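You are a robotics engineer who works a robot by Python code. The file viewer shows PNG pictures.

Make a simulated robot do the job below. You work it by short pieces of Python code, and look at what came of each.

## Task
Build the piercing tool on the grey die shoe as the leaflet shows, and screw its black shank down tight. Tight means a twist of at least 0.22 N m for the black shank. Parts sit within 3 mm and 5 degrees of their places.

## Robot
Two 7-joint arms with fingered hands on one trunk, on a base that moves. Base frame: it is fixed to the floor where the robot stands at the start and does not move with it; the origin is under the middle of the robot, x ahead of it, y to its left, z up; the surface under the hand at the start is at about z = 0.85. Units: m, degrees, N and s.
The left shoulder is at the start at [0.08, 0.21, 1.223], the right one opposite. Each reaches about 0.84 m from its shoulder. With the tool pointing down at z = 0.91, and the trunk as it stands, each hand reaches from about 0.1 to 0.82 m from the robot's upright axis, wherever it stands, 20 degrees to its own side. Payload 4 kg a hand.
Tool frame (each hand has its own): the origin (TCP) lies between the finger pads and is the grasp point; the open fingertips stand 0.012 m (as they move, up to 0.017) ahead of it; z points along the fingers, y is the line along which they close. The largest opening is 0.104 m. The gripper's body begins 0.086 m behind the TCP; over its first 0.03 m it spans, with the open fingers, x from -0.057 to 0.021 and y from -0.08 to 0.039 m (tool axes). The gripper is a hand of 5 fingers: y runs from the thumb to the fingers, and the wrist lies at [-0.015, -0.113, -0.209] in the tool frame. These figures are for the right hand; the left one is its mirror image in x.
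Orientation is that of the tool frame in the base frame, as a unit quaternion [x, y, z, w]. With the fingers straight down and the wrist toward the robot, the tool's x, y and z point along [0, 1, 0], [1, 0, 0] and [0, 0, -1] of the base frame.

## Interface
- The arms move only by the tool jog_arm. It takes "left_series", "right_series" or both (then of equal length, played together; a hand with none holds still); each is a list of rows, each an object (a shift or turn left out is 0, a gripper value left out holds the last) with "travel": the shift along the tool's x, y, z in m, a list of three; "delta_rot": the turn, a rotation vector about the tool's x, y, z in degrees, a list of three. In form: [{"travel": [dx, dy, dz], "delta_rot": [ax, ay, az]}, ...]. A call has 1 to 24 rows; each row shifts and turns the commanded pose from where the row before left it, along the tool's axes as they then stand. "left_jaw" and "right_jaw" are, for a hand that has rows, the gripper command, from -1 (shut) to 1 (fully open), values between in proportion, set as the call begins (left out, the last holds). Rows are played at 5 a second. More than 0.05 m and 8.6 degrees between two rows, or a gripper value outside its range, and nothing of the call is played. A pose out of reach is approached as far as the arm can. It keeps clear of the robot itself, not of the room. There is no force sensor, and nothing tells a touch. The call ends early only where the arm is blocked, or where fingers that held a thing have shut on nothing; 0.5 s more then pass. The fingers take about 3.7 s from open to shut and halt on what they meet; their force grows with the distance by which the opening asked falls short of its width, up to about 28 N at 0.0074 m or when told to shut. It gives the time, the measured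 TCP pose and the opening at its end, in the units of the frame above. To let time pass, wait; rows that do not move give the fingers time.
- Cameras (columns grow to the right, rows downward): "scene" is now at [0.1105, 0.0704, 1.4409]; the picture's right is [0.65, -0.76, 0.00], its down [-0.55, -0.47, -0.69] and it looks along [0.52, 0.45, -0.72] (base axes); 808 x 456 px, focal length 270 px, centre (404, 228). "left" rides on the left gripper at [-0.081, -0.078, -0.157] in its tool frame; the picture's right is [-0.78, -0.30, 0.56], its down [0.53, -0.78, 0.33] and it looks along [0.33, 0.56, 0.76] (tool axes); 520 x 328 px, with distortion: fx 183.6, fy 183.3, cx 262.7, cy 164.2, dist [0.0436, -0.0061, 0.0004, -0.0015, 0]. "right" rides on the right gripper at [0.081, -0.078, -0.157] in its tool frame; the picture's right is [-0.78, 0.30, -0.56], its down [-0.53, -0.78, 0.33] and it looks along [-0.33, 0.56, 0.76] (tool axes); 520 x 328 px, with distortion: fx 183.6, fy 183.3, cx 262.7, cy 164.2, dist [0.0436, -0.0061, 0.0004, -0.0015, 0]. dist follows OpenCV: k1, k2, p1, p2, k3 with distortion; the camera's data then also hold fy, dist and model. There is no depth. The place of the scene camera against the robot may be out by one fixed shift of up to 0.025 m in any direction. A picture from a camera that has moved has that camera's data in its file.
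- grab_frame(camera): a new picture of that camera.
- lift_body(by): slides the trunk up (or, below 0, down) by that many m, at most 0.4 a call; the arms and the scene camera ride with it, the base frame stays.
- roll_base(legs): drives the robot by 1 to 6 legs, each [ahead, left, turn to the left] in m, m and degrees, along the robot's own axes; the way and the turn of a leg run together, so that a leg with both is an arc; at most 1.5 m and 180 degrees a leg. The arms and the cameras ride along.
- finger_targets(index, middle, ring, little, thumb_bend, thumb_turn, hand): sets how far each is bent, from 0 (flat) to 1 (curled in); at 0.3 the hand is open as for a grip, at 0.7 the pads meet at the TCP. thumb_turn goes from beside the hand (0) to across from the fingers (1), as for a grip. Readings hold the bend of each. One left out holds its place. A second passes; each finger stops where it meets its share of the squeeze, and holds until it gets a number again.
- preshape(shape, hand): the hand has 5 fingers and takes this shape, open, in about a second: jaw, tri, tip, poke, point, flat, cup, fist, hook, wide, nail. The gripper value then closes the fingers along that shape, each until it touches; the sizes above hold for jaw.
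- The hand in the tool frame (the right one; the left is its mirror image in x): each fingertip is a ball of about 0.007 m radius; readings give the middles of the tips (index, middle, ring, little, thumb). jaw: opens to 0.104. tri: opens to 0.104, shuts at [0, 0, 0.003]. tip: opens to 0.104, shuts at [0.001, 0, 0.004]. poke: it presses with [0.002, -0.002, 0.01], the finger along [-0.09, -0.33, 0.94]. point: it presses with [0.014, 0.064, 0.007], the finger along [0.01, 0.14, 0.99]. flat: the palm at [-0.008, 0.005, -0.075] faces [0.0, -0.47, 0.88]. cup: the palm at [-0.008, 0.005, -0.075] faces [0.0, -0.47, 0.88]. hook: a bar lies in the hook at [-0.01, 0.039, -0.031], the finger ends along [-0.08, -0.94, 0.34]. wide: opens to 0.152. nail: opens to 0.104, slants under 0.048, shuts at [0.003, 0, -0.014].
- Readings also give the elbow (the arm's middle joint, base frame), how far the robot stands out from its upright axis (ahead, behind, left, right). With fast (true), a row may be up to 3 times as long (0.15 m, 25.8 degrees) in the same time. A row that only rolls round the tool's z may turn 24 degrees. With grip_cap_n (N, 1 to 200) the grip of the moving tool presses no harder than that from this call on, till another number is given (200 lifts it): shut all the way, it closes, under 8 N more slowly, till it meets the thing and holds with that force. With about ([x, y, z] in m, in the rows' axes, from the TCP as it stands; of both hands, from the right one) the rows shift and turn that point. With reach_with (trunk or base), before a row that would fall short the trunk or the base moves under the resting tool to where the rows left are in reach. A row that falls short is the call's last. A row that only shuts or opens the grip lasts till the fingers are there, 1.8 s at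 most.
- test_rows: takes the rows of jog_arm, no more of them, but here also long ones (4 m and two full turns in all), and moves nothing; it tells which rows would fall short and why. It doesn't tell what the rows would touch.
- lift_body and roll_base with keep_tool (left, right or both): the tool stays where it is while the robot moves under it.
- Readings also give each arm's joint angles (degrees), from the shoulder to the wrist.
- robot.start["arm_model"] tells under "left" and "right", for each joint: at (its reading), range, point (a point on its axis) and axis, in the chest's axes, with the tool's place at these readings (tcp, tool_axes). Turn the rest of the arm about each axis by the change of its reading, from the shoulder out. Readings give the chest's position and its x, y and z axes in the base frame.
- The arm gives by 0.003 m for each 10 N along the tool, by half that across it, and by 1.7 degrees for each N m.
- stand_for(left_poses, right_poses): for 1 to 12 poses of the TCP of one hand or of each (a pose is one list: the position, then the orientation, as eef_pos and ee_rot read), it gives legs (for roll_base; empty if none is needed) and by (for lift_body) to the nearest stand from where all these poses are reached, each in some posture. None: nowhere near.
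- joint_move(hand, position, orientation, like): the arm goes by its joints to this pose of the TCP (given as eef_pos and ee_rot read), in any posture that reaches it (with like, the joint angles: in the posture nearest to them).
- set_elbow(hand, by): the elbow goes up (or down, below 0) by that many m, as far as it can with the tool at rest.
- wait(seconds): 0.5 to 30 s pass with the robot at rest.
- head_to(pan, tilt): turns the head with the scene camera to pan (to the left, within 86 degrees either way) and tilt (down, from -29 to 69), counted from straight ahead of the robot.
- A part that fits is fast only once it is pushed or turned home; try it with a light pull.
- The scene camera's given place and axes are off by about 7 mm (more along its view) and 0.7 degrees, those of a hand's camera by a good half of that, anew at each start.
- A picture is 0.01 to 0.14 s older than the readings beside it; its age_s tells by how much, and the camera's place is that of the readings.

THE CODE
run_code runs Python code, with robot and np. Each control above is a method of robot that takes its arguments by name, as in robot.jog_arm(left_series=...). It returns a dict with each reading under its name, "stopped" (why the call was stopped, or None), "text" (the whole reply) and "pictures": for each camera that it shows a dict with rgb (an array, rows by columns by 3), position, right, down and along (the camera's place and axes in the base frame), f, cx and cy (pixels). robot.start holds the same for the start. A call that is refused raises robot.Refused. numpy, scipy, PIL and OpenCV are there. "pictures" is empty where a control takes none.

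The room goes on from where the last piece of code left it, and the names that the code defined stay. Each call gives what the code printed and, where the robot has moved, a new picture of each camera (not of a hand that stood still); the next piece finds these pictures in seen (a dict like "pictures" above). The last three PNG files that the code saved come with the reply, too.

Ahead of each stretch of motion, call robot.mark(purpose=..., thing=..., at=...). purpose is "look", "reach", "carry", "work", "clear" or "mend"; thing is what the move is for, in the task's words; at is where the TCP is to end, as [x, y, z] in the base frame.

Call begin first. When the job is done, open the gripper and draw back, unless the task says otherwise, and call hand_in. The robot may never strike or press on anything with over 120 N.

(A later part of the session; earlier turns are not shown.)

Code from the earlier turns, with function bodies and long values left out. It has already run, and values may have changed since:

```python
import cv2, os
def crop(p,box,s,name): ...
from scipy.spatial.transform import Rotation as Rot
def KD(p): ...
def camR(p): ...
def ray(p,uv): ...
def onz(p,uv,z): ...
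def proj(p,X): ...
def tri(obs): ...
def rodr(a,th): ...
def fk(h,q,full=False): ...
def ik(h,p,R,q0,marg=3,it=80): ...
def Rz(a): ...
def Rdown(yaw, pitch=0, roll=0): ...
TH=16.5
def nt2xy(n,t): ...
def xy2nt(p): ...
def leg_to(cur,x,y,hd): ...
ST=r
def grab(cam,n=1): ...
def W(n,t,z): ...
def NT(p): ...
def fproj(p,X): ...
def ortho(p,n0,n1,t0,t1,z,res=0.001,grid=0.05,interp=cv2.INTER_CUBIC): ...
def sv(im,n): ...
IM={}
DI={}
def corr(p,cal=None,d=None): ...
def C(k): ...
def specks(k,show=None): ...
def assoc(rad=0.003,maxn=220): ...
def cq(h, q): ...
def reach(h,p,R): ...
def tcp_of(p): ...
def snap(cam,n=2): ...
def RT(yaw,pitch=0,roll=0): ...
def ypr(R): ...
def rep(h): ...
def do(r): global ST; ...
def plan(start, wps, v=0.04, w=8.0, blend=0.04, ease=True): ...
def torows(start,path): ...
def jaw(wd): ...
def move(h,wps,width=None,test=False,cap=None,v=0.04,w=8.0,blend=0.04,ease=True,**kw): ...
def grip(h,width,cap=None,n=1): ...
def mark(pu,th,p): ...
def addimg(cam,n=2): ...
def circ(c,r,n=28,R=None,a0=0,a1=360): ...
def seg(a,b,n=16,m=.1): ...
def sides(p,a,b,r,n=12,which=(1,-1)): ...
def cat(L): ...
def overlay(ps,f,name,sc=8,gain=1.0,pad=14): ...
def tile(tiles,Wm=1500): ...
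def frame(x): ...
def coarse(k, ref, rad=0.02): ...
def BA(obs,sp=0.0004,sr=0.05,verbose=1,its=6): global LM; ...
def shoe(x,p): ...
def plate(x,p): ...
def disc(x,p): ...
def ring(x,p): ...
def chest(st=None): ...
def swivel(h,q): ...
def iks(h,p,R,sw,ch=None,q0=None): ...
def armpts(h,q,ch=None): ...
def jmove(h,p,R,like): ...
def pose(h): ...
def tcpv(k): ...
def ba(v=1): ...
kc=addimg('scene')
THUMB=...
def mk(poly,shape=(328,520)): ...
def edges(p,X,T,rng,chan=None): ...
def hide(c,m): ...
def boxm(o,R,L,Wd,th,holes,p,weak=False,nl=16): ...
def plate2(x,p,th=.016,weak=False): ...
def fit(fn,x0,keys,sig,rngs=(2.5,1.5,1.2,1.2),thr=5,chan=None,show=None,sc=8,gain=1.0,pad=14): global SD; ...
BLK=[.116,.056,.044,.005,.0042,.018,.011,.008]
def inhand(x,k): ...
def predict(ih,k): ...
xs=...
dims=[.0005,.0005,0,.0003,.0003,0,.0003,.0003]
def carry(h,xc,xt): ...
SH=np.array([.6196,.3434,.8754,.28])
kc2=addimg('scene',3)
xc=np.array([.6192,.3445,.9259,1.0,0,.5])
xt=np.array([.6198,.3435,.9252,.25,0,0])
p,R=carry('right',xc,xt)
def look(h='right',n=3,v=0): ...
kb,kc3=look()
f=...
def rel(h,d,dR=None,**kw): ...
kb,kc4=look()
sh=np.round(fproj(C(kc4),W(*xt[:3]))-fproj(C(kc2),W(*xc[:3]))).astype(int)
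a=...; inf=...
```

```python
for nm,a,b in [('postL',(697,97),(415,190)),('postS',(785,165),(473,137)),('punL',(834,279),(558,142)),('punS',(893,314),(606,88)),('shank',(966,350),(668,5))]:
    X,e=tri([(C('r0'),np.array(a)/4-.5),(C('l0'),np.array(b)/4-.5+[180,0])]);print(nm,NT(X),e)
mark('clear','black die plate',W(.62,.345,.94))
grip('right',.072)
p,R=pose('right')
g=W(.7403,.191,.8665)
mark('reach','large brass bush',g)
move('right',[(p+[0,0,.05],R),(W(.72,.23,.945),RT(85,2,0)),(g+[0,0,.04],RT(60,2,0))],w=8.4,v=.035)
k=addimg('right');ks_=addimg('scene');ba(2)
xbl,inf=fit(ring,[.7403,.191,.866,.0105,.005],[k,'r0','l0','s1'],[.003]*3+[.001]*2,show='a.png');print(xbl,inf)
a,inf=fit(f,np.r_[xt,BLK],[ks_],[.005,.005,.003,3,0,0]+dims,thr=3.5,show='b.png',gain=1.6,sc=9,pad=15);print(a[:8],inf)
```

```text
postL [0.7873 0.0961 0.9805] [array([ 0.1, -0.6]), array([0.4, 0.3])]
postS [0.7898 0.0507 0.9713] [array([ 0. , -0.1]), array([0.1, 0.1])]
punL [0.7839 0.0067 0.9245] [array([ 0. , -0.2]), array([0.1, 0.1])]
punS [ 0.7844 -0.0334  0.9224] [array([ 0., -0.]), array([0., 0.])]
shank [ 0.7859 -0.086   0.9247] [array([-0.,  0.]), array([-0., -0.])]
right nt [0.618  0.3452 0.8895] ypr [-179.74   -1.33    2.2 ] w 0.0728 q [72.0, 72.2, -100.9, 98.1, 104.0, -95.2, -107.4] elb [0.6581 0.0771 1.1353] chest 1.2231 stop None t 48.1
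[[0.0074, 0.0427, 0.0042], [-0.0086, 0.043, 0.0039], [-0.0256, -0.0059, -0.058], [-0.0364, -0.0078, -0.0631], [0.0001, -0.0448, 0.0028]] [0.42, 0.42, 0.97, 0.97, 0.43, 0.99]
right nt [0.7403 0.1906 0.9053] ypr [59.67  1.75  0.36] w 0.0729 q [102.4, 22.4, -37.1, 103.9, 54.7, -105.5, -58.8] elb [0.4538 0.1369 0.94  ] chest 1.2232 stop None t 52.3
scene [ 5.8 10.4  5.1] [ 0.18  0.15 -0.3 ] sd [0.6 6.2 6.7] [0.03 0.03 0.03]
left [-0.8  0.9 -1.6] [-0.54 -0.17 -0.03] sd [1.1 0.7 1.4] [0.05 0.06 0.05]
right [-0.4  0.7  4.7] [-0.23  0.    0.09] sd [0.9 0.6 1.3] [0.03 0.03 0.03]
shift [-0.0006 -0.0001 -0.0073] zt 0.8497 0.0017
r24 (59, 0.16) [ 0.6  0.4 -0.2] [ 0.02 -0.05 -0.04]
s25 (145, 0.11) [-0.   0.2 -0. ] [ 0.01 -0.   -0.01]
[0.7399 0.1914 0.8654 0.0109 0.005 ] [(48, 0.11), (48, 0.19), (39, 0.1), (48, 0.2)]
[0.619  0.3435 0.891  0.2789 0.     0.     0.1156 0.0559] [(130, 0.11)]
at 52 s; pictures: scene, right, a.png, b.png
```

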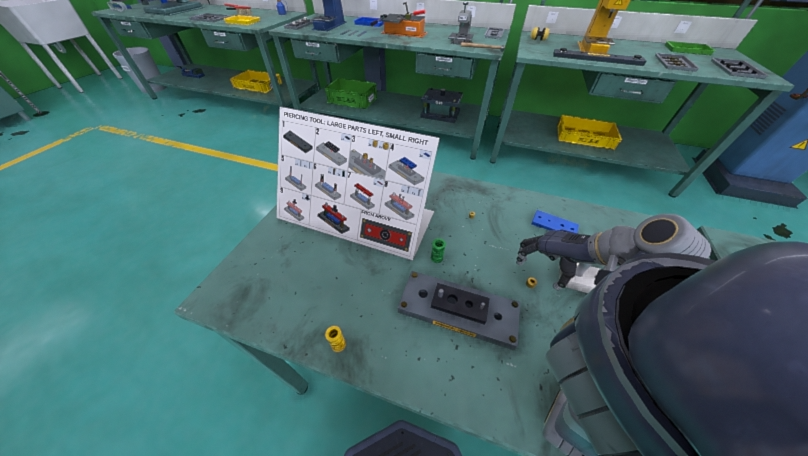

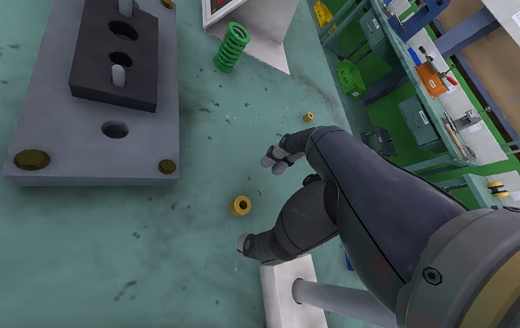

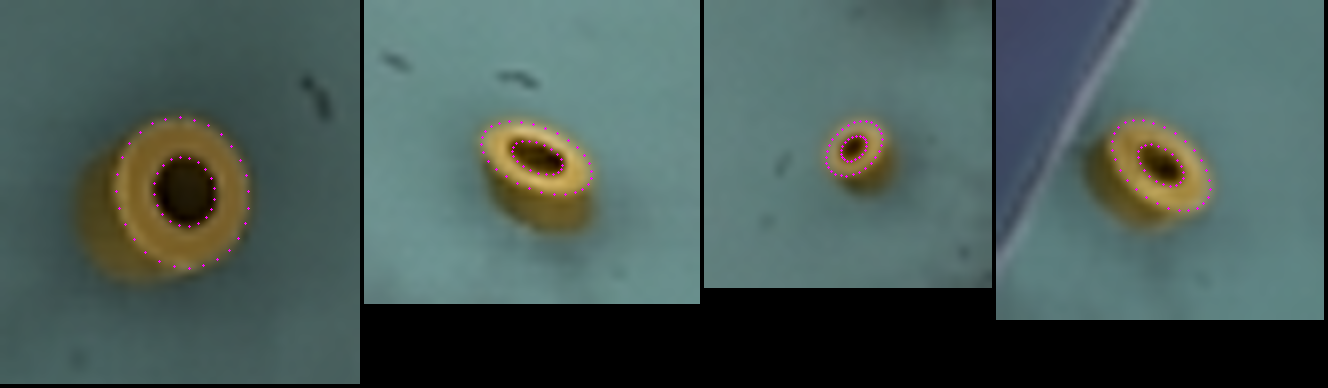

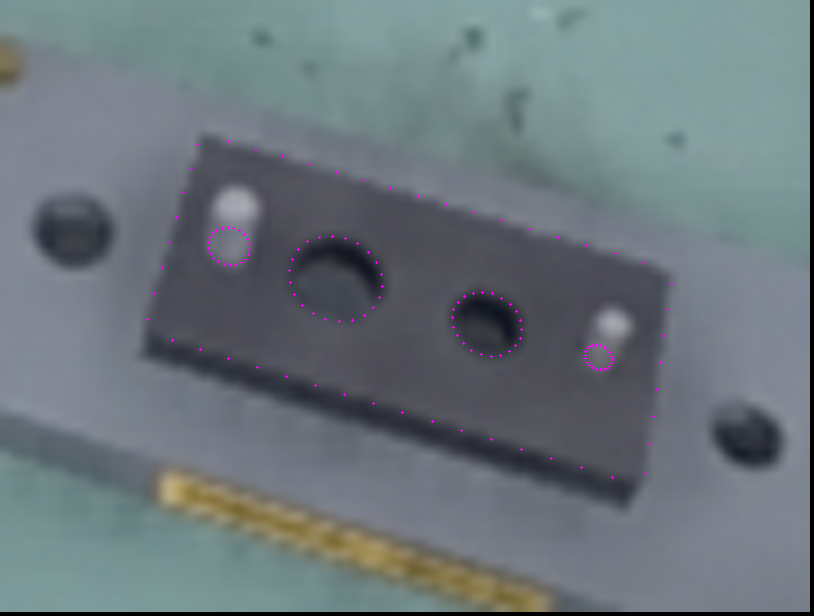

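```python
do(robot.lift_body(by=.12,keep_tool='right'));rep('right')
def tw(R,v): return R@np.array(v,float)
Rg=RT(55,2,0)
g=W(.7399,.1914,.8640)-tw(Rg,[0,.001,0])
move('right',[(g,Rg)],width=.04,v=.012,cap=10)
k0=addimg('right');ks_=addimg('scene');ba(2)
a,inf=fit(ring,xbl,[k0],[.003,.003,0,.0005,.0005],show='a.png',pad=40,sc=6);print(a,inf,ST['right_fingertips'])
p,R=tcpv(k0);print('in tool',R.T@(W(*a[:3])-p))
```

```text
right nt [0.7416 0.1905 0.9051] ypr [59.82  1.71  0.29] w 0.0729 q [106.0, 11.0, -39.5, 90.3, 45.5, -92.0, -78.1] elb [0.4205 0.1866 1.0442] chest 1.3417 stop None t 54.6
right nt [0.7387 0.1906 0.8641] ypr [55.03  2.13 -0.05] w 0.0407 q [102.2, 5.9, -32.5, 86.3, 41.9, -85.3, -82.2] elb [0.4121 0.2097 1.0408] chest 1.3418 stop None t 56.2
scene [ 5.8 10.2  4.9] [ 0.18  0.15 -0.32] sd [0.6 6.2 6.7] [0.03 0.03 0.03]
left [-1.   0.7 -1.8] [-0.55 -0.16 -0.04] sd [1.  0.7 1.4] [0.05 0.06 0.05]
right [-0.3  0.6  4.3] [-0.22  0.01  0.08] sd [0.9 0.6 1.3] [0.03 0.03 0.03]
shift [-0.0006 -0.     -0.0071] zt 0.8501 0.0017
r26 (66, 0.18) [-0.6 -0.6 -0. ] [-0.02 -0.   -0.03]
s27 (149, 0.14) [-0.1  0.  -0.1] [ 0.   -0.01  0.  ]
[0.7404 0.1916 0.8654 0.0109 0.0051] [(47, 0.12)] [[0.0089, 0.0259, 0.0045], [-0.0089, 0.0265, 0.0027], [-0.0251, -0.0072, -0.0554], [-0.036, -0.0085, -0.0614], [-0.0002, -0.0283, 0.0033]]
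in tool [-0.0012  0.0021 -0.0013]
at 56 s; pictures: scene, right, left, a.png
```

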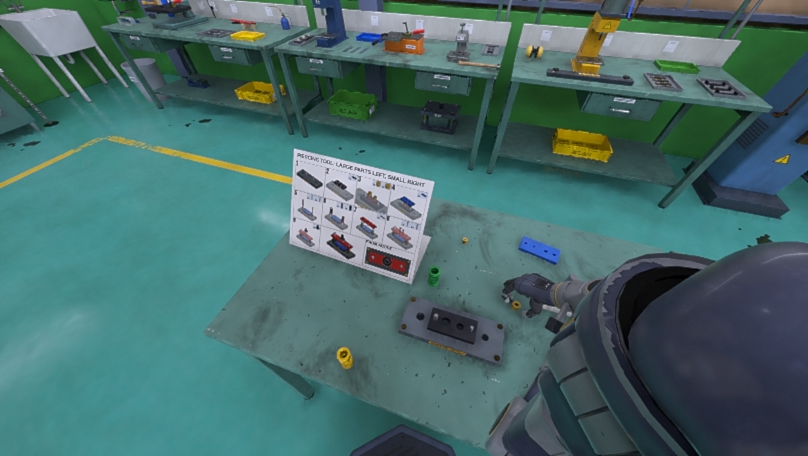

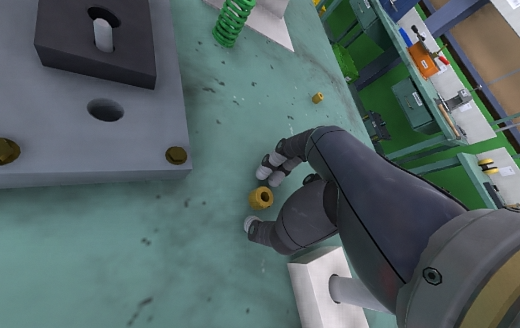

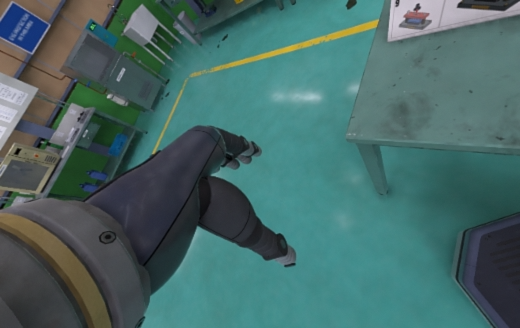

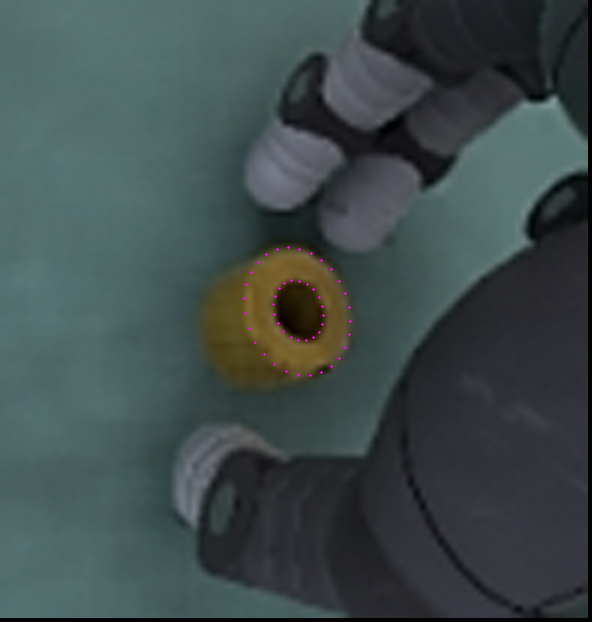

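```python
def close(h,d=(0,0,0),cap=None,width=0.):
    a={h+'_series':[{'travel':[float(v) for v in d]},{}],h+'_jaw':jaw(width)}
    if cap is not None:a['grip_cap_n']=cap
    do(robot.jog_arm(**a));rep(h);print(ST[h+'_fingertips'],ST[h+'_bend'])
close('right',(-.0008,.0008,-.001),cap=10)
k1=addimg('right',3);ks_=addimg('scene',3);ba(0)
def cyl(x,p,bottom=True,inner=True,ns=5):
    # x: n,t,z of the top, -, tilts, outer r, inner r, height
    o,R=frame(x);r,ri,h=x[6:9];b=o-R[:,2]*h;L=[circ(o,r,32,R)]
    if inner:L.append(circ(o,ri,20,R))
    L.append(sides(p,o-R[:,2]*h*.15,o-R[:,2]*h*.9,r,ns))
    if bottom:
        c=circ(b,r,32,R);L.append(hide(c,((c[0]-b)*(p['position']-c[0])).sum(1)<0))
    return cat(L)
x0=np.r_[.7404,.1916,.8656,0,0,0,.0108,.005,.0156]
for k in(k0,k1):
    a,inf=fit(cyl,x0,[k],[.003,.003,0,0,3,3,.0005,.0005,0],show='a.png',pad=30,sc=10);print(k,a,inf,SD[:6]);print(inhand(a,k)[0])
a,inf=fit(cyl,x0,['r24',k0,'r0','s25'],[.003,.003,.003,0,0,0,.0005,.0005,.002]);print(a,inf,SD)
```

```text
right nt [0.7405 0.1903 0.866 ] ypr [55.08  2.17 -0.11] w 0.0144 q [101.9, 6.4, -32.6, 86.2, 42.2, -85.2, -81.7] elb [0.4126 0.2071 1.0415] chest 1.3418 stop None t 57.9
[[0.0091, 0.0116, 0.0046], [-0.0093, 0.0125, 0.0041], [-0.0248, -0.0071, -0.0568], [-0.0368, -0.0076, -0.0627], [-0.0001, -0.0172, 0.0032]] [0.65, 0.65, 0.96, 0.97, 0.63, 1.0]
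r26 [ 0.7403  0.1917  0.8656  0.     -0.3613 -2.8024  0.0106  0.005   0.0156] [(77, 0.19)] [0.0001 0.0001 0.     0.     0.8553 0.7864]
[-0.0009  0.0022 -0.0015]
r28 [ 0.7405  0.19    0.8656  0.      2.308  -3.0641  0.0109  0.0051  0.0156] [(71, 0.19)] [0.0001 0.0001 0.     0.     0.8623 0.8789]
[-0.0004 -0.0005  0.0002]
[0.7401 0.1915 0.8659 0.     0.     0.     0.0108 0.0051 0.0142] [(76, 0.15), (76, 0.11), (76, 0.11), (76, 0.21)] [0.0002 0.0001 0.0003 0.     0.     0.     0.0001 0.0001 0.0002]
at 58 s; pictures: scene, right, a.png
```

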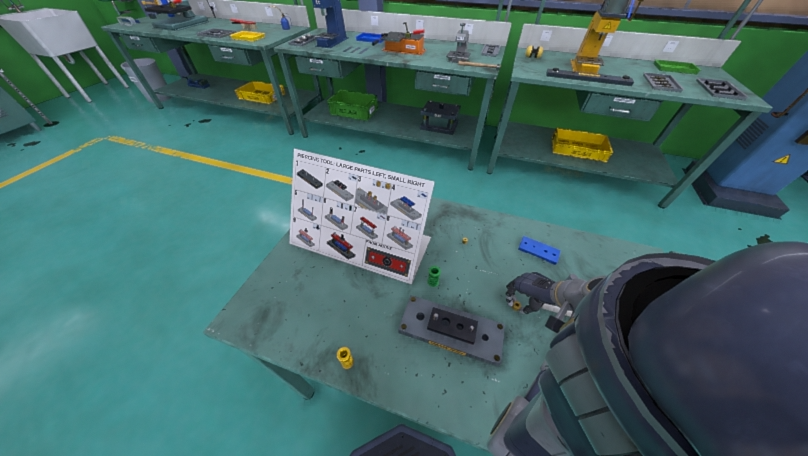

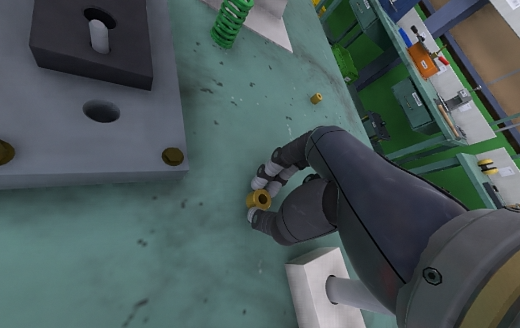

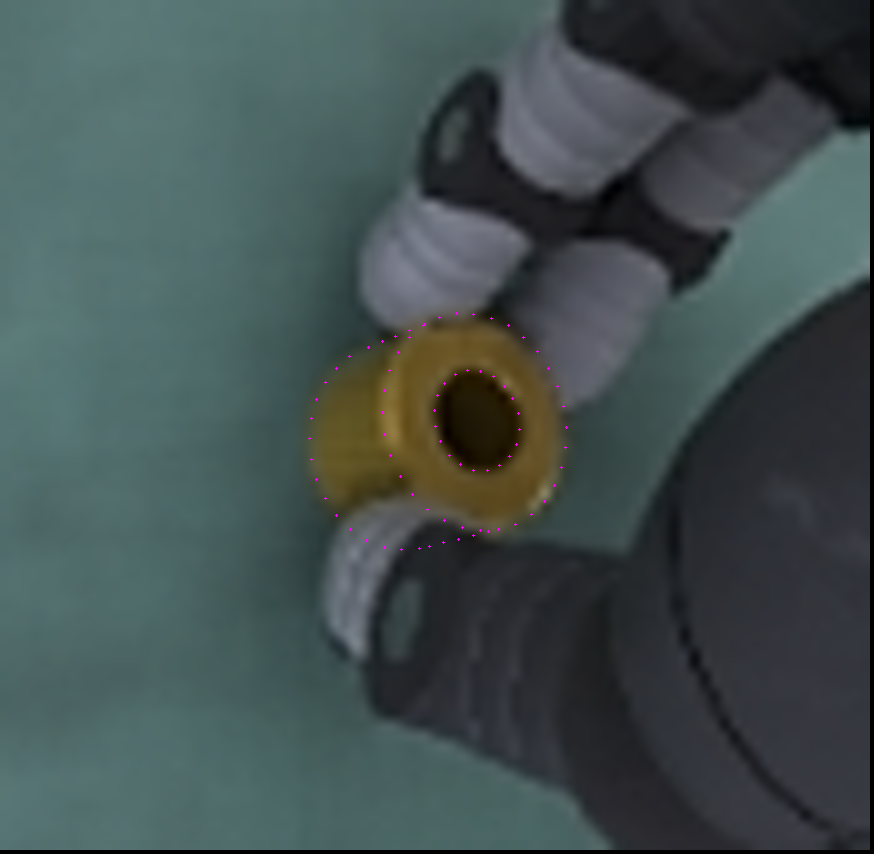

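```python
BP,inf=fit(lambda x,p:boxm(*frame(x),x[6],x[7],.016,[(.018,x[12]),(-.018,x[13])],p,2),np.r_[.6193,.3435,.8912,.28,0,0,BLK],['s25','s27','r24'],[.005,.005,.003,3,0,0,.0005,.0005,0,0,0,0,.0003,.0003],thr=3.5);print(BP,inf)
hL=frame(BP)[0]+frame(BP)[1]@[0,.018,0]
mark('carry','large brass bush',hL+[0,0,.012])
p,R=pose('right')
wp=[(p+[0,0,.07],R),(hL+[0,0,.055],RT(152,1,0)),(hL+[0,0,.0215],RT(152,1,0))]
move('right',wp,test=True,w=8.4,v=.03,blend=.03)
```

```text
[0.62   0.3437 0.8904 0.1617 0.     0.     0.1154 0.0558 0.044  0.005  0.0042 0.018  0.011  0.0081] [(92, 0.11), (91, 0.1), (83, 0.11)]
16 every row is in reach
right fingertips at the last pose, as now bent (base frame): [[0.478, 0.516, 0.907], [0.48, 0.534, 0.907], [0.504, 0.546, 0.967], [0.508, 0.557, 0.973], [0.508, 0.519, 0.907]]
at 58 s; pictures: scene
```

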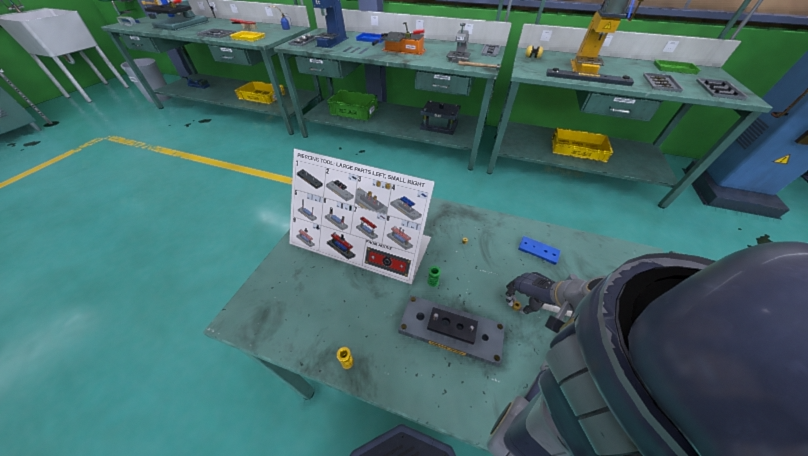

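```python
def ok(h,wps,**kw):
    s0=pose(h);pa=plan(s0,wps,**kw);pa=pa[::-1][::int(np.ceil(len(pa)/24))][::-1]
    t=robot.test_rows(**{h+'_series':torows(s0,pa)})['text']
    if not t.startswith('every row is in reach'): print(t);return False
    return True
if ok('right',wp,w=8.4,v=.03,blend=.03):
    move('right',wp,w=8.4,v=.03,blend=.03)
    kb,kc=look(v=2)
    TM=mk([[(245,212),(250,208),(258,208),(264,210),(275,212),(275,240),(240,240)]])
    IM[k1]['mask']=TM;IM[kb]['mask']=TM
    a1,inf=fit(cyl,np.r_[.7405,.19,.8659,0,0,0,.0108,.0051,.0142],[k1],[.003,.003,0,0,3,3,.0003,.0003,0]);print('table',a1,inf,inhand(a1,k1)[0])
    x0=np.r_[predict(inhand(a1,k1),kb),a1[6:]];x0[3]=0;print('pred',x0)
    a,inf=fit(cyl,x0,[kb],[.003,.003,0,0,3,3,.0003,.0003,0]);print('hand',a,inf,inhand(a,kb)[0])
    overlay([kb,kc],lambda p:np.vstack([cyl(a,p)[0],circ(hL,.011,40)[0]]),'a.png',sc=12,gain=1.5,pad=14)
    BPf=lambda x,p:boxm(*frame(x),x[6],x[7],.016,[(-.018,x[13])],p,2)
    IM[kb]['mask']=mk([[(245,212),(248,180),(262,160),(305,125),(345,120),(520,200),(520,328),(330,328),(280,255),(245,230)]])
    print(fit(BPf,BP,[kb],[.003,.003,0,1,0,0,.0003,.0003,0,0,0,0,0,.0003],thr=3.5,show='b.png',gain=1.6))
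```

```text
right nt [0.6198 0.3624 0.9105] ypr [152.09   0.69   0.03] w 0.0145 q [85.5, 31.2, -82.9, 89.6, 67.5, -104.6, -104.1] elb [0.5138 0.1106 1.0828] chest 1.3417 stop None t 61.5
scene [ 5.8 10.2  4.8] [ 0.18  0.14 -0.33] sd [0.6 6.2 6.7] [0.03 0.03 0.03]
left [-1.2  0.7 -2.1] [-0.56 -0.16 -0.06] sd [1.  0.7 1.3] [0.05 0.06 0.05]
right [-0.2  0.5  4.1] [-0.22  0.    0.07] sd [0.9 0.6 1.3] [0.03 0.03 0.03]
shift [-0.0005 -0.     -0.0069] zt 0.8504 0.0017
r30 (30, 0.13) [ 0.4 -0.1  0.1] [-0.02 -0.04  0.03]
s31 (125, 0.1) [-0.   0.1 -0.2] [ 0. -0. -0.]
table [0.7403 0.19   0.8659 0.     0.282  0.2438 0.0111 0.0051 0.0142] [(60, 0.12)] [-0.0003 -0.0006 -0.0002]
pred [ 0.6209  0.3626  0.9108  0.     -1.0762 -1.0157  0.0111  0.0051  0.0142]
hand [ 0.6204  0.3637  0.9108  0.     -0.9292 -3.4493  0.0111  0.0052  0.0142] [(62, 0.13)] [-0.0009  0.0003 -0.0002]
(array([0.6199, 0.3435, 0.8904, 0.2107, 0.    , 0.    , 0.1176, 0.0561, 0.044 , 0.005 , 0.0042, 0.018 , 0.011 , 0.0082]), [(50, 0.13)])
at 62 s; pictures: scene, right, a.png, b.png
```

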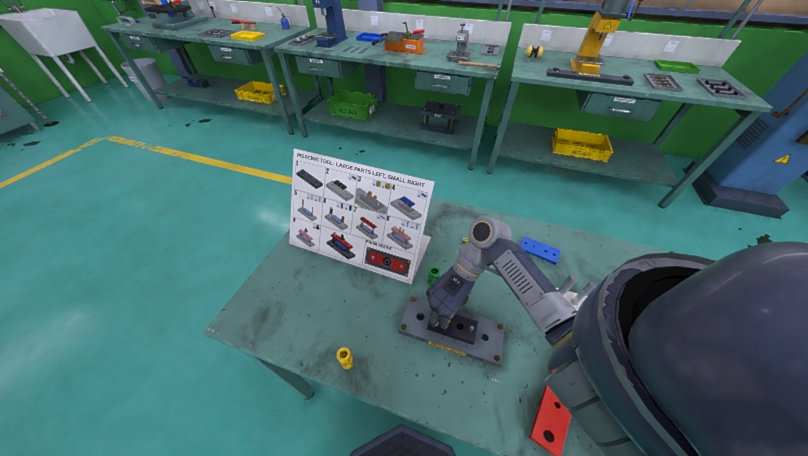

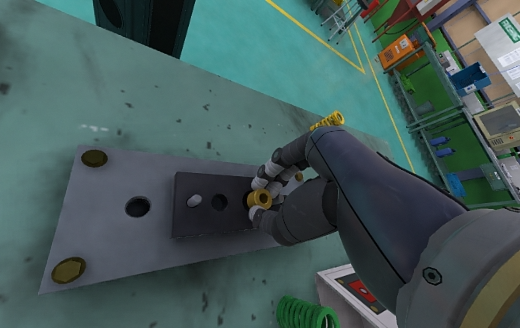

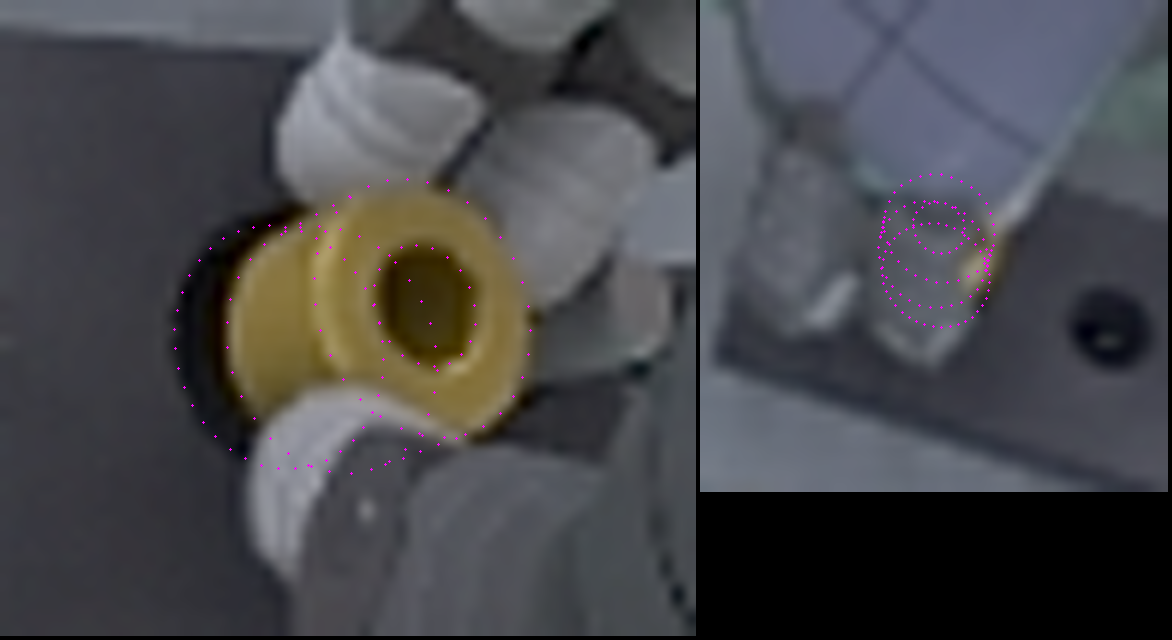

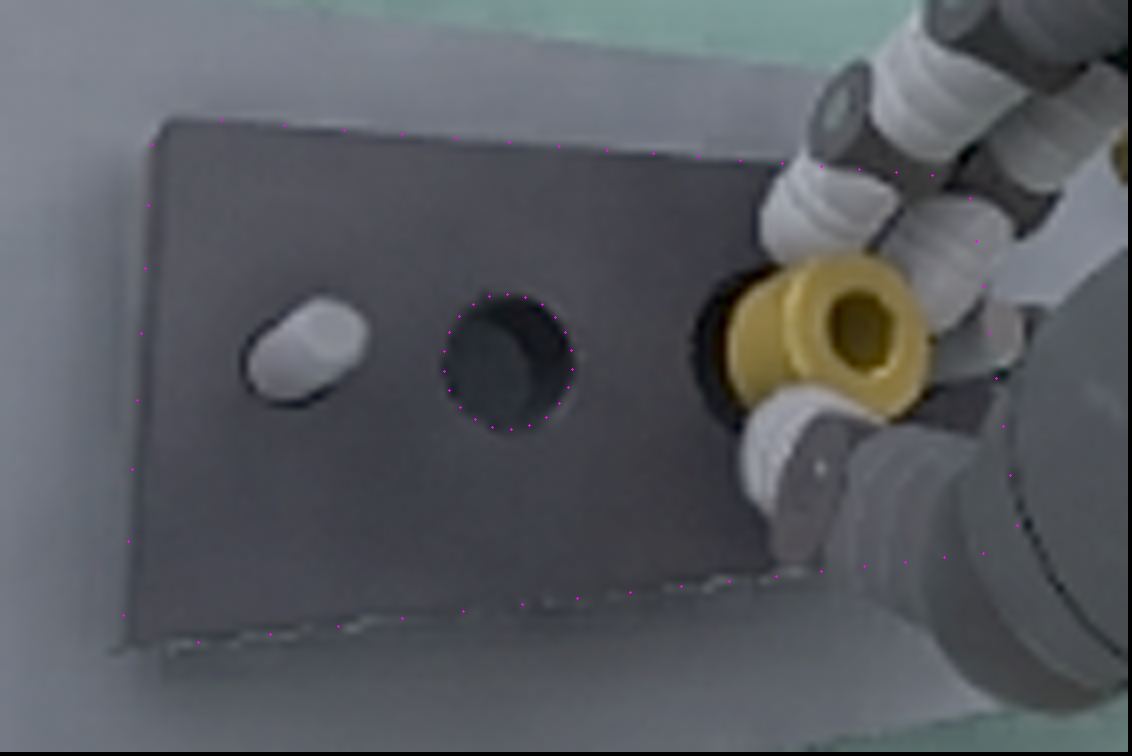

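```python
xc=np.array([.6212,.3628,.8953,0,-1,-1.8]);xt=np.array([.6199,.3615,.8916,0,0,0])
move('right',[carry('right',xc,xt)],v=.002)
kb,kc=look();IM[kb]['mask']=TM
x0=np.r_[predict(inhand(a1,k1),kb),a1[6:]];x0[3]=0;print('pred',x0)
a,inf=fit(cyl,x0,[kb],[.003,.003,0,0,3,3,.0003,.0003,0]);print('hand',a,inf,inhand(a,kb)[0],ST['right_fingertips'])
overlay([kb,kc],lambda p:circ(hL,.011,40)[0],'a.png',sc=16,gain=1.5,pad=12)
```

```text
right nt [0.6196 0.3602 0.9077] ypr [152.06   2.93  -0.08] w 0.0146 q [86.2, 33.7, -85.5, 87.5, 71.9, -102.6, -105.0] elb [0.5217 0.0995 1.0918] chest 1.3417 stop None t 62.7
pred [0.6204 0.3603 0.9074 0.     0.0352 0.9117 0.0111 0.0051 0.0142]
hand [ 0.6202  0.3612  0.9074  0.     -0.5605 -1.7147  0.011   0.0053  0.0142] [(63, 0.13)] [-0.0009  0.     -0.0001] [[0.0078, 0.0118, 0.0048], [-0.0087, 0.0126, 0.0029], [-0.025, -0.0036, -0.0648], [-0.0375, -0.0045, -0.0691], [-0.0006, -0.0164, 0.0031]]
at 63 s; pictures: scene, right, a.png
```

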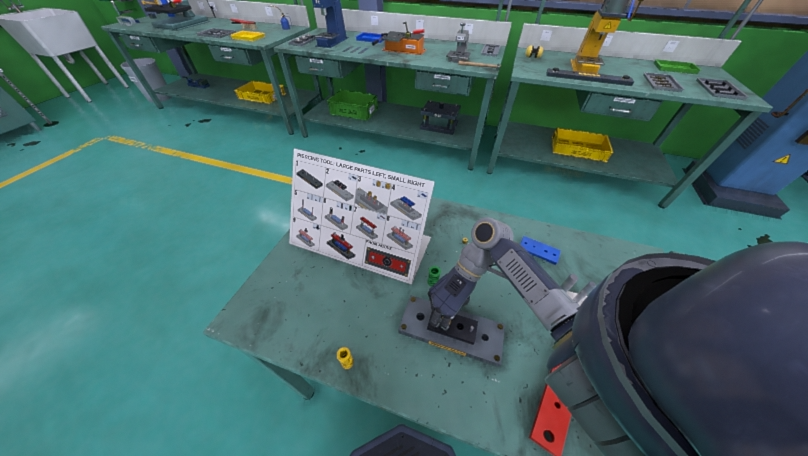

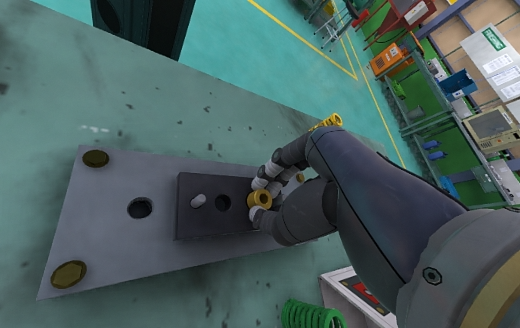

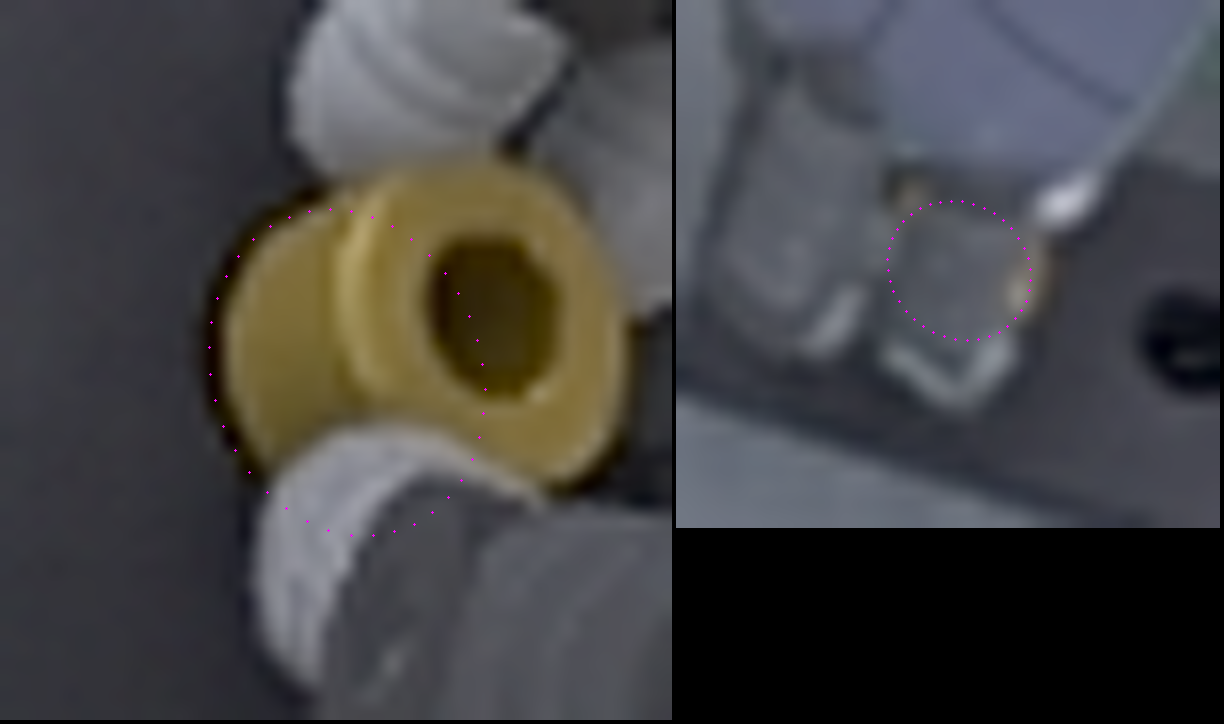

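```python
rel('right',[-.0003,.0002,-.0048],v=.002)
kb2=addimg('right',3);IM[kb2]['mask']=TM;ba(0)
x0=np.r_[predict(inhand(a,kb),kb2),a[6:]];x0[3]=0;print('pred',x0)
a2,inf=fit(lambda x,p:cyl(x,p,False),x0,[kb2],[.003,.003,0,0,0,0,.0003,.0003,0]);print('hand',a2,inf,inhand(a2,kb2)[0],ST['right_fingertips'])
ims=[kb2]
if np.linalg.norm(a2[:2]-x0[:2])<.0008:
    mark('clear','large brass bush',hL+[0,0,.05])
    grip('right',.026)
    ims.append(addimg('right',3))
overlay(ims,lambda p:circ(hL,.011,40)[0],'a.png',sc=14,gain=1.5,pad=14)
```

```text
right nt [0.6186 0.3608 0.9036] ypr [152.01   2.88  -0.11] w 0.0145 q [86.4, 33.4, -85.9, 87.1, 71.5, -102.2, -105.4] elb [0.5195 0.1022 1.0919] chest 1.3418 stop None t 63.6
pred [ 0.6195  0.3612  0.9041  0.     -0.5562 -1.773   0.011   0.0053  0.0142]
hand [ 0.6194  0.3613  0.9041  0.     -0.5562 -1.773   0.011   0.0054  0.0142] [(53, 0.13)] [-0.001   0.0001 -0.0001] [[0.0078, 0.0118, 0.0048], [-0.0087, 0.0126, 0.0029], [-0.025, -0.0036, -0.0648], [-0.0375, -0.0045, -0.0691], [-0.0006, -0.0164, 0.0031]]
right nt [0.6169 0.3622 0.9038] ypr [152.08   2.94  -0.05] w 0.025 q [86.1, 33.4, -85.8, 87.0, 71.6, -102.1, -105.4] elb [0.5221 0.102  1.0931] chest 1.3426 stop None t 64.9
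[[0.0082, 0.0176, 0.0043], [-0.0088, 0.0194, 0.0043], [-0.025, -0.0036, -0.0648], [-0.0375, -0.0045, -0.0691], [-0.0004, -0.02, 0.0022]] [0.61, 0.61, 1.0, 1.0, 0.58, 1.0]
at 65 s; pictures: scene, right, a.png
```

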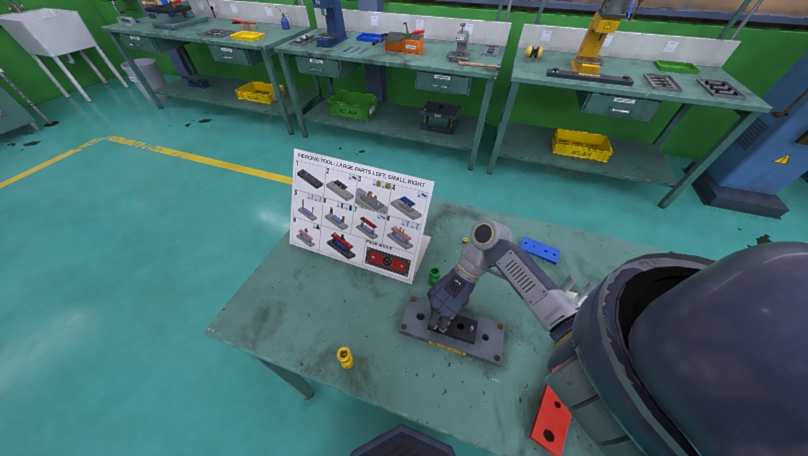

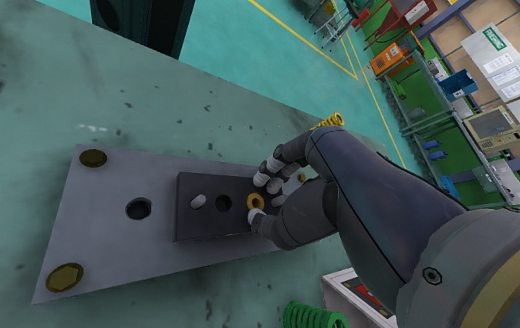

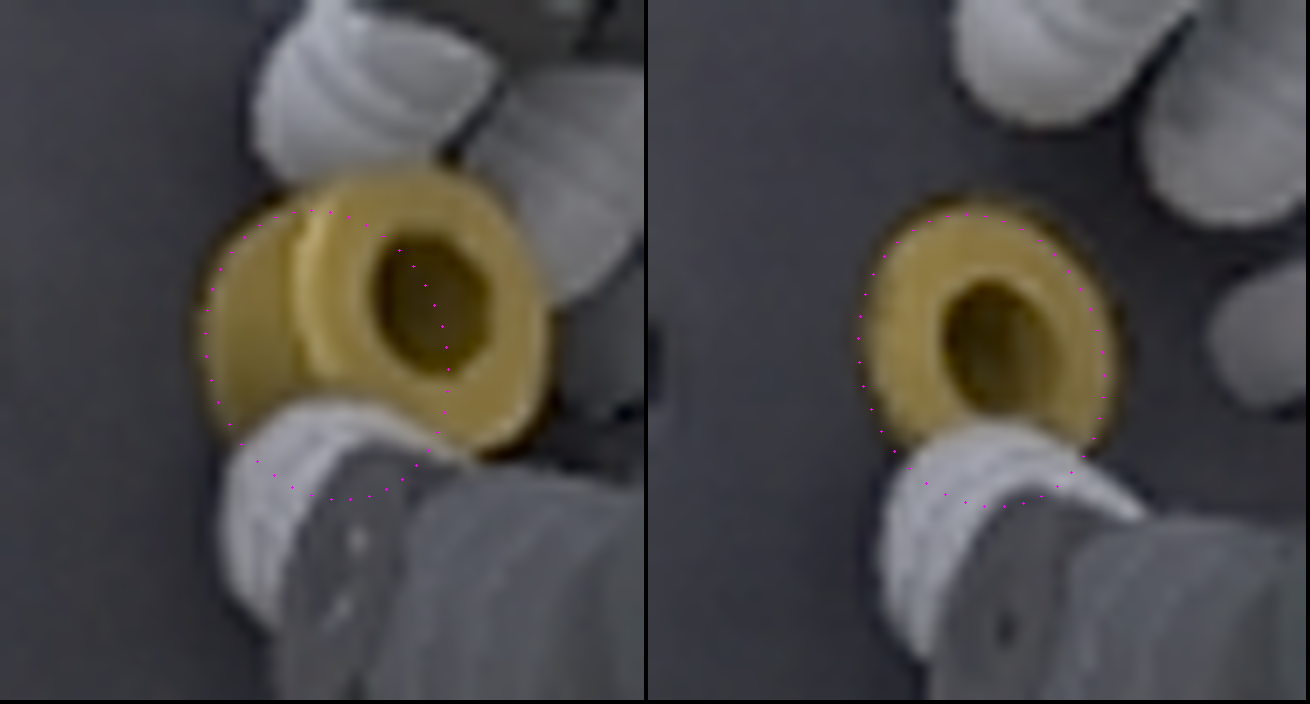

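```python
p,R=pose('right');Rg=RT(55,2,0)
g=W(.9207,.3632,.8655)
mark('reach','small brass bush',g)
wp=[(p+[0,0,.055],R),(W(.86,.35,.95),RT(72,2,0)),(g+[0,0,.035],Rg)]
if ok('right',wp,w=8.4,v=.035):
    move('right',wp,w=8.4,v=.035,width=.028)
    k,ks_=look(v=2)
    xbs,inf=fit(ring,[.9207,.3632,.866,.0076,.003],[k],[.003,.003,0]+[.001]*2,show='a.png',pad=30);print(xbs,inf)
    xbs,inf=fit(ring,xbs,[k,'r6','r15','r24'],[.003]*3+[.001]*2);print(xbs,inf)
    print(fit(ring,[*NT(hL),.011,.005],[ims[-1],ks_],[.003]*3+[.001]*2,show='b.png',pad=20))
```

```text
right nt [0.9247 0.3601 0.901 ] ypr [55.11  2.35  0.08] w 0.0273 q [68.5, 44.8, -60.1, 55.7, 64.3, -52.4, -43.9] elb [0.5933 0.1236 1.1224] chest 1.3435 stop None t 68.4
scene [ 5.7 10.1  4.6] [ 0.18  0.15 -0.33] sd [0.6 6.2 6.7] [0.03 0.03 0.03]
left [-1.4  0.6 -2.3] [-0.55 -0.15 -0.06] sd [1.  0.7 1.3] [0.05 0.06 0.05]
right [-0.1  0.3  3.8] [-0.24 -0.01  0.08] sd [0.9 0.6 1.2] [0.03 0.03 0.03]
shift [-0.0005 -0.     -0.0068] zt 0.8507 0.0016
r36 (47, 0.18) [-1.   0.2 -0.7] [-0.02  0.06 -0.1 ]
s37 (151, 0.13) [ 0.   0.1 -0.1] [ 0. -0.  0.]
[0.921  0.3634 0.866  0.008  0.0032] [(48, 0.14)]
[0.9205 0.3635 0.8666 0.0078 0.0032] [(48, 0.21), (48, 0.1), (48, 0.11), (39, 0.11)]
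(array([0.62  , 0.3614, 0.8911, 0.0109, 0.005 ]), [(46, 0.19), (48, 0.11)])
at 68 s; pictures: scene, right, a.png, b.png
```

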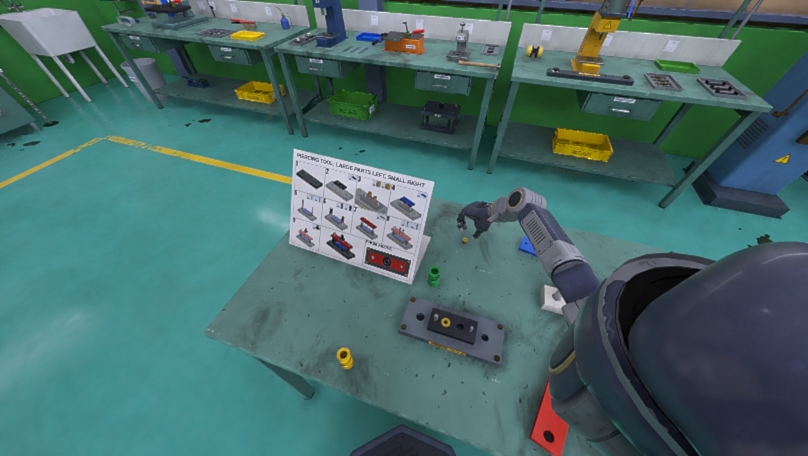

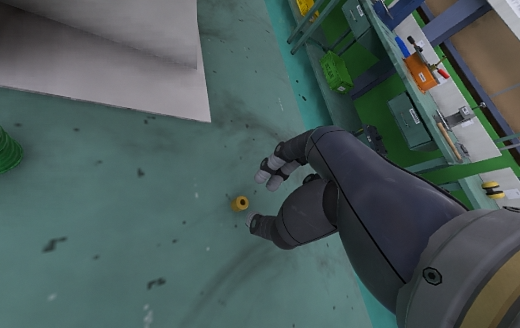

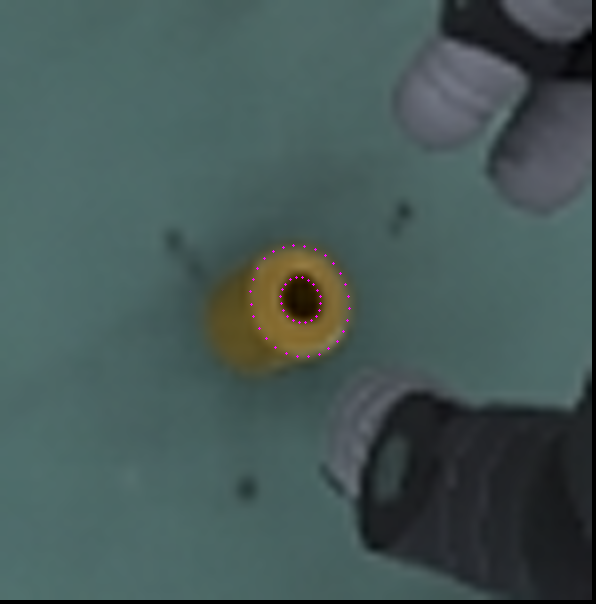

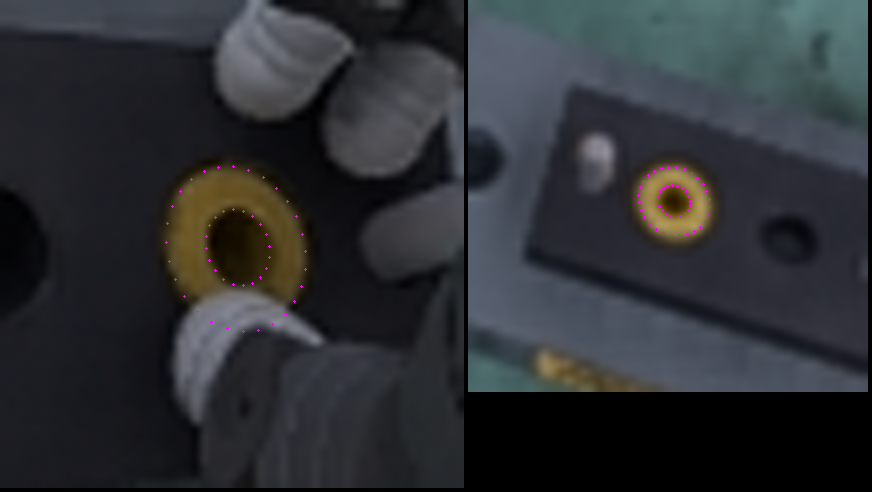

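```python
_pose=pose
def pose(h):
    ks=[k for k in IM if IM[k]['cam']==h and IM[k]['st']['clock']==ST['clock'] and k in DI]
    a=_pose(h)
    if ks:
        b=tcpv(ks[-1]);return .7*b[0]+.3*a[0],Rot.from_matrix(np.array([a[1],b[1]])).mean().as_matrix()
    return a
g=W(.9206,.3635,.8657)-Rg@[-.0004,0,0]
move('right',[(g+[0,0,.02],Rg),(g,Rg)],v=.01,blend=.008)
k0,ks_=look()
a0,inf=fit(ring,xbs,[k0],[.003,.003,0,.0005,.0005]);p,R=tcpv(k0);d=R.T@(W(*a0[:3])-p);print(a0,inf,d)
if np.abs(d).max()<.004 and inf[0][0]>35:
    close('right',(d[0]+.0004,d[1],d[2]+.0006),cap=10)
    k1,ks_=look()
    sv(tile([cv2.resize((255*(IM[k]['rgb'][165:230,230:295]/255)**.7).astype(np.uint8),None,fx=10,fy=10,interpolation=cv2.INTER_CUBIC) for k in(k0,k1)]),'a.png')
```

```text
right nt [0.9186 0.3653 0.8634] ypr [55.26  1.66 -0.06] w 0.0273 q [65.8, 42.6, -59.6, 50.6, 64.5, -48.4, -47.4] elb [0.5896 0.1402 1.1134] chest 1.3435 stop None t 70.0
[0.9206 0.3634 0.8666 0.0079 0.0032] [(46, 0.13)] [-0.0028  0.0002 -0.0031]
right nt [0.9209 0.3644 0.8658] ypr [55.23  1.67 -0.12] w 0.006 q [65.7, 43.1, -59.4, 50.4, 64.8, -48.6, -47.5] elb [0.5906 0.1374 1.118 ] chest 1.3435 stop None t 70.9
[[0.0095, 0.0101, 0.0038], [-0.0078, 0.0115, 0.0036], [-0.025, -0.0066, -0.0564], [-0.0365, -0.0077, -0.062], [-0.0003, -0.0139, 0.0049]] [0.66, 0.66, 0.95, 0.96, 0.66, 1.0]
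at 71 s; pictures: scene, right, a.png
```

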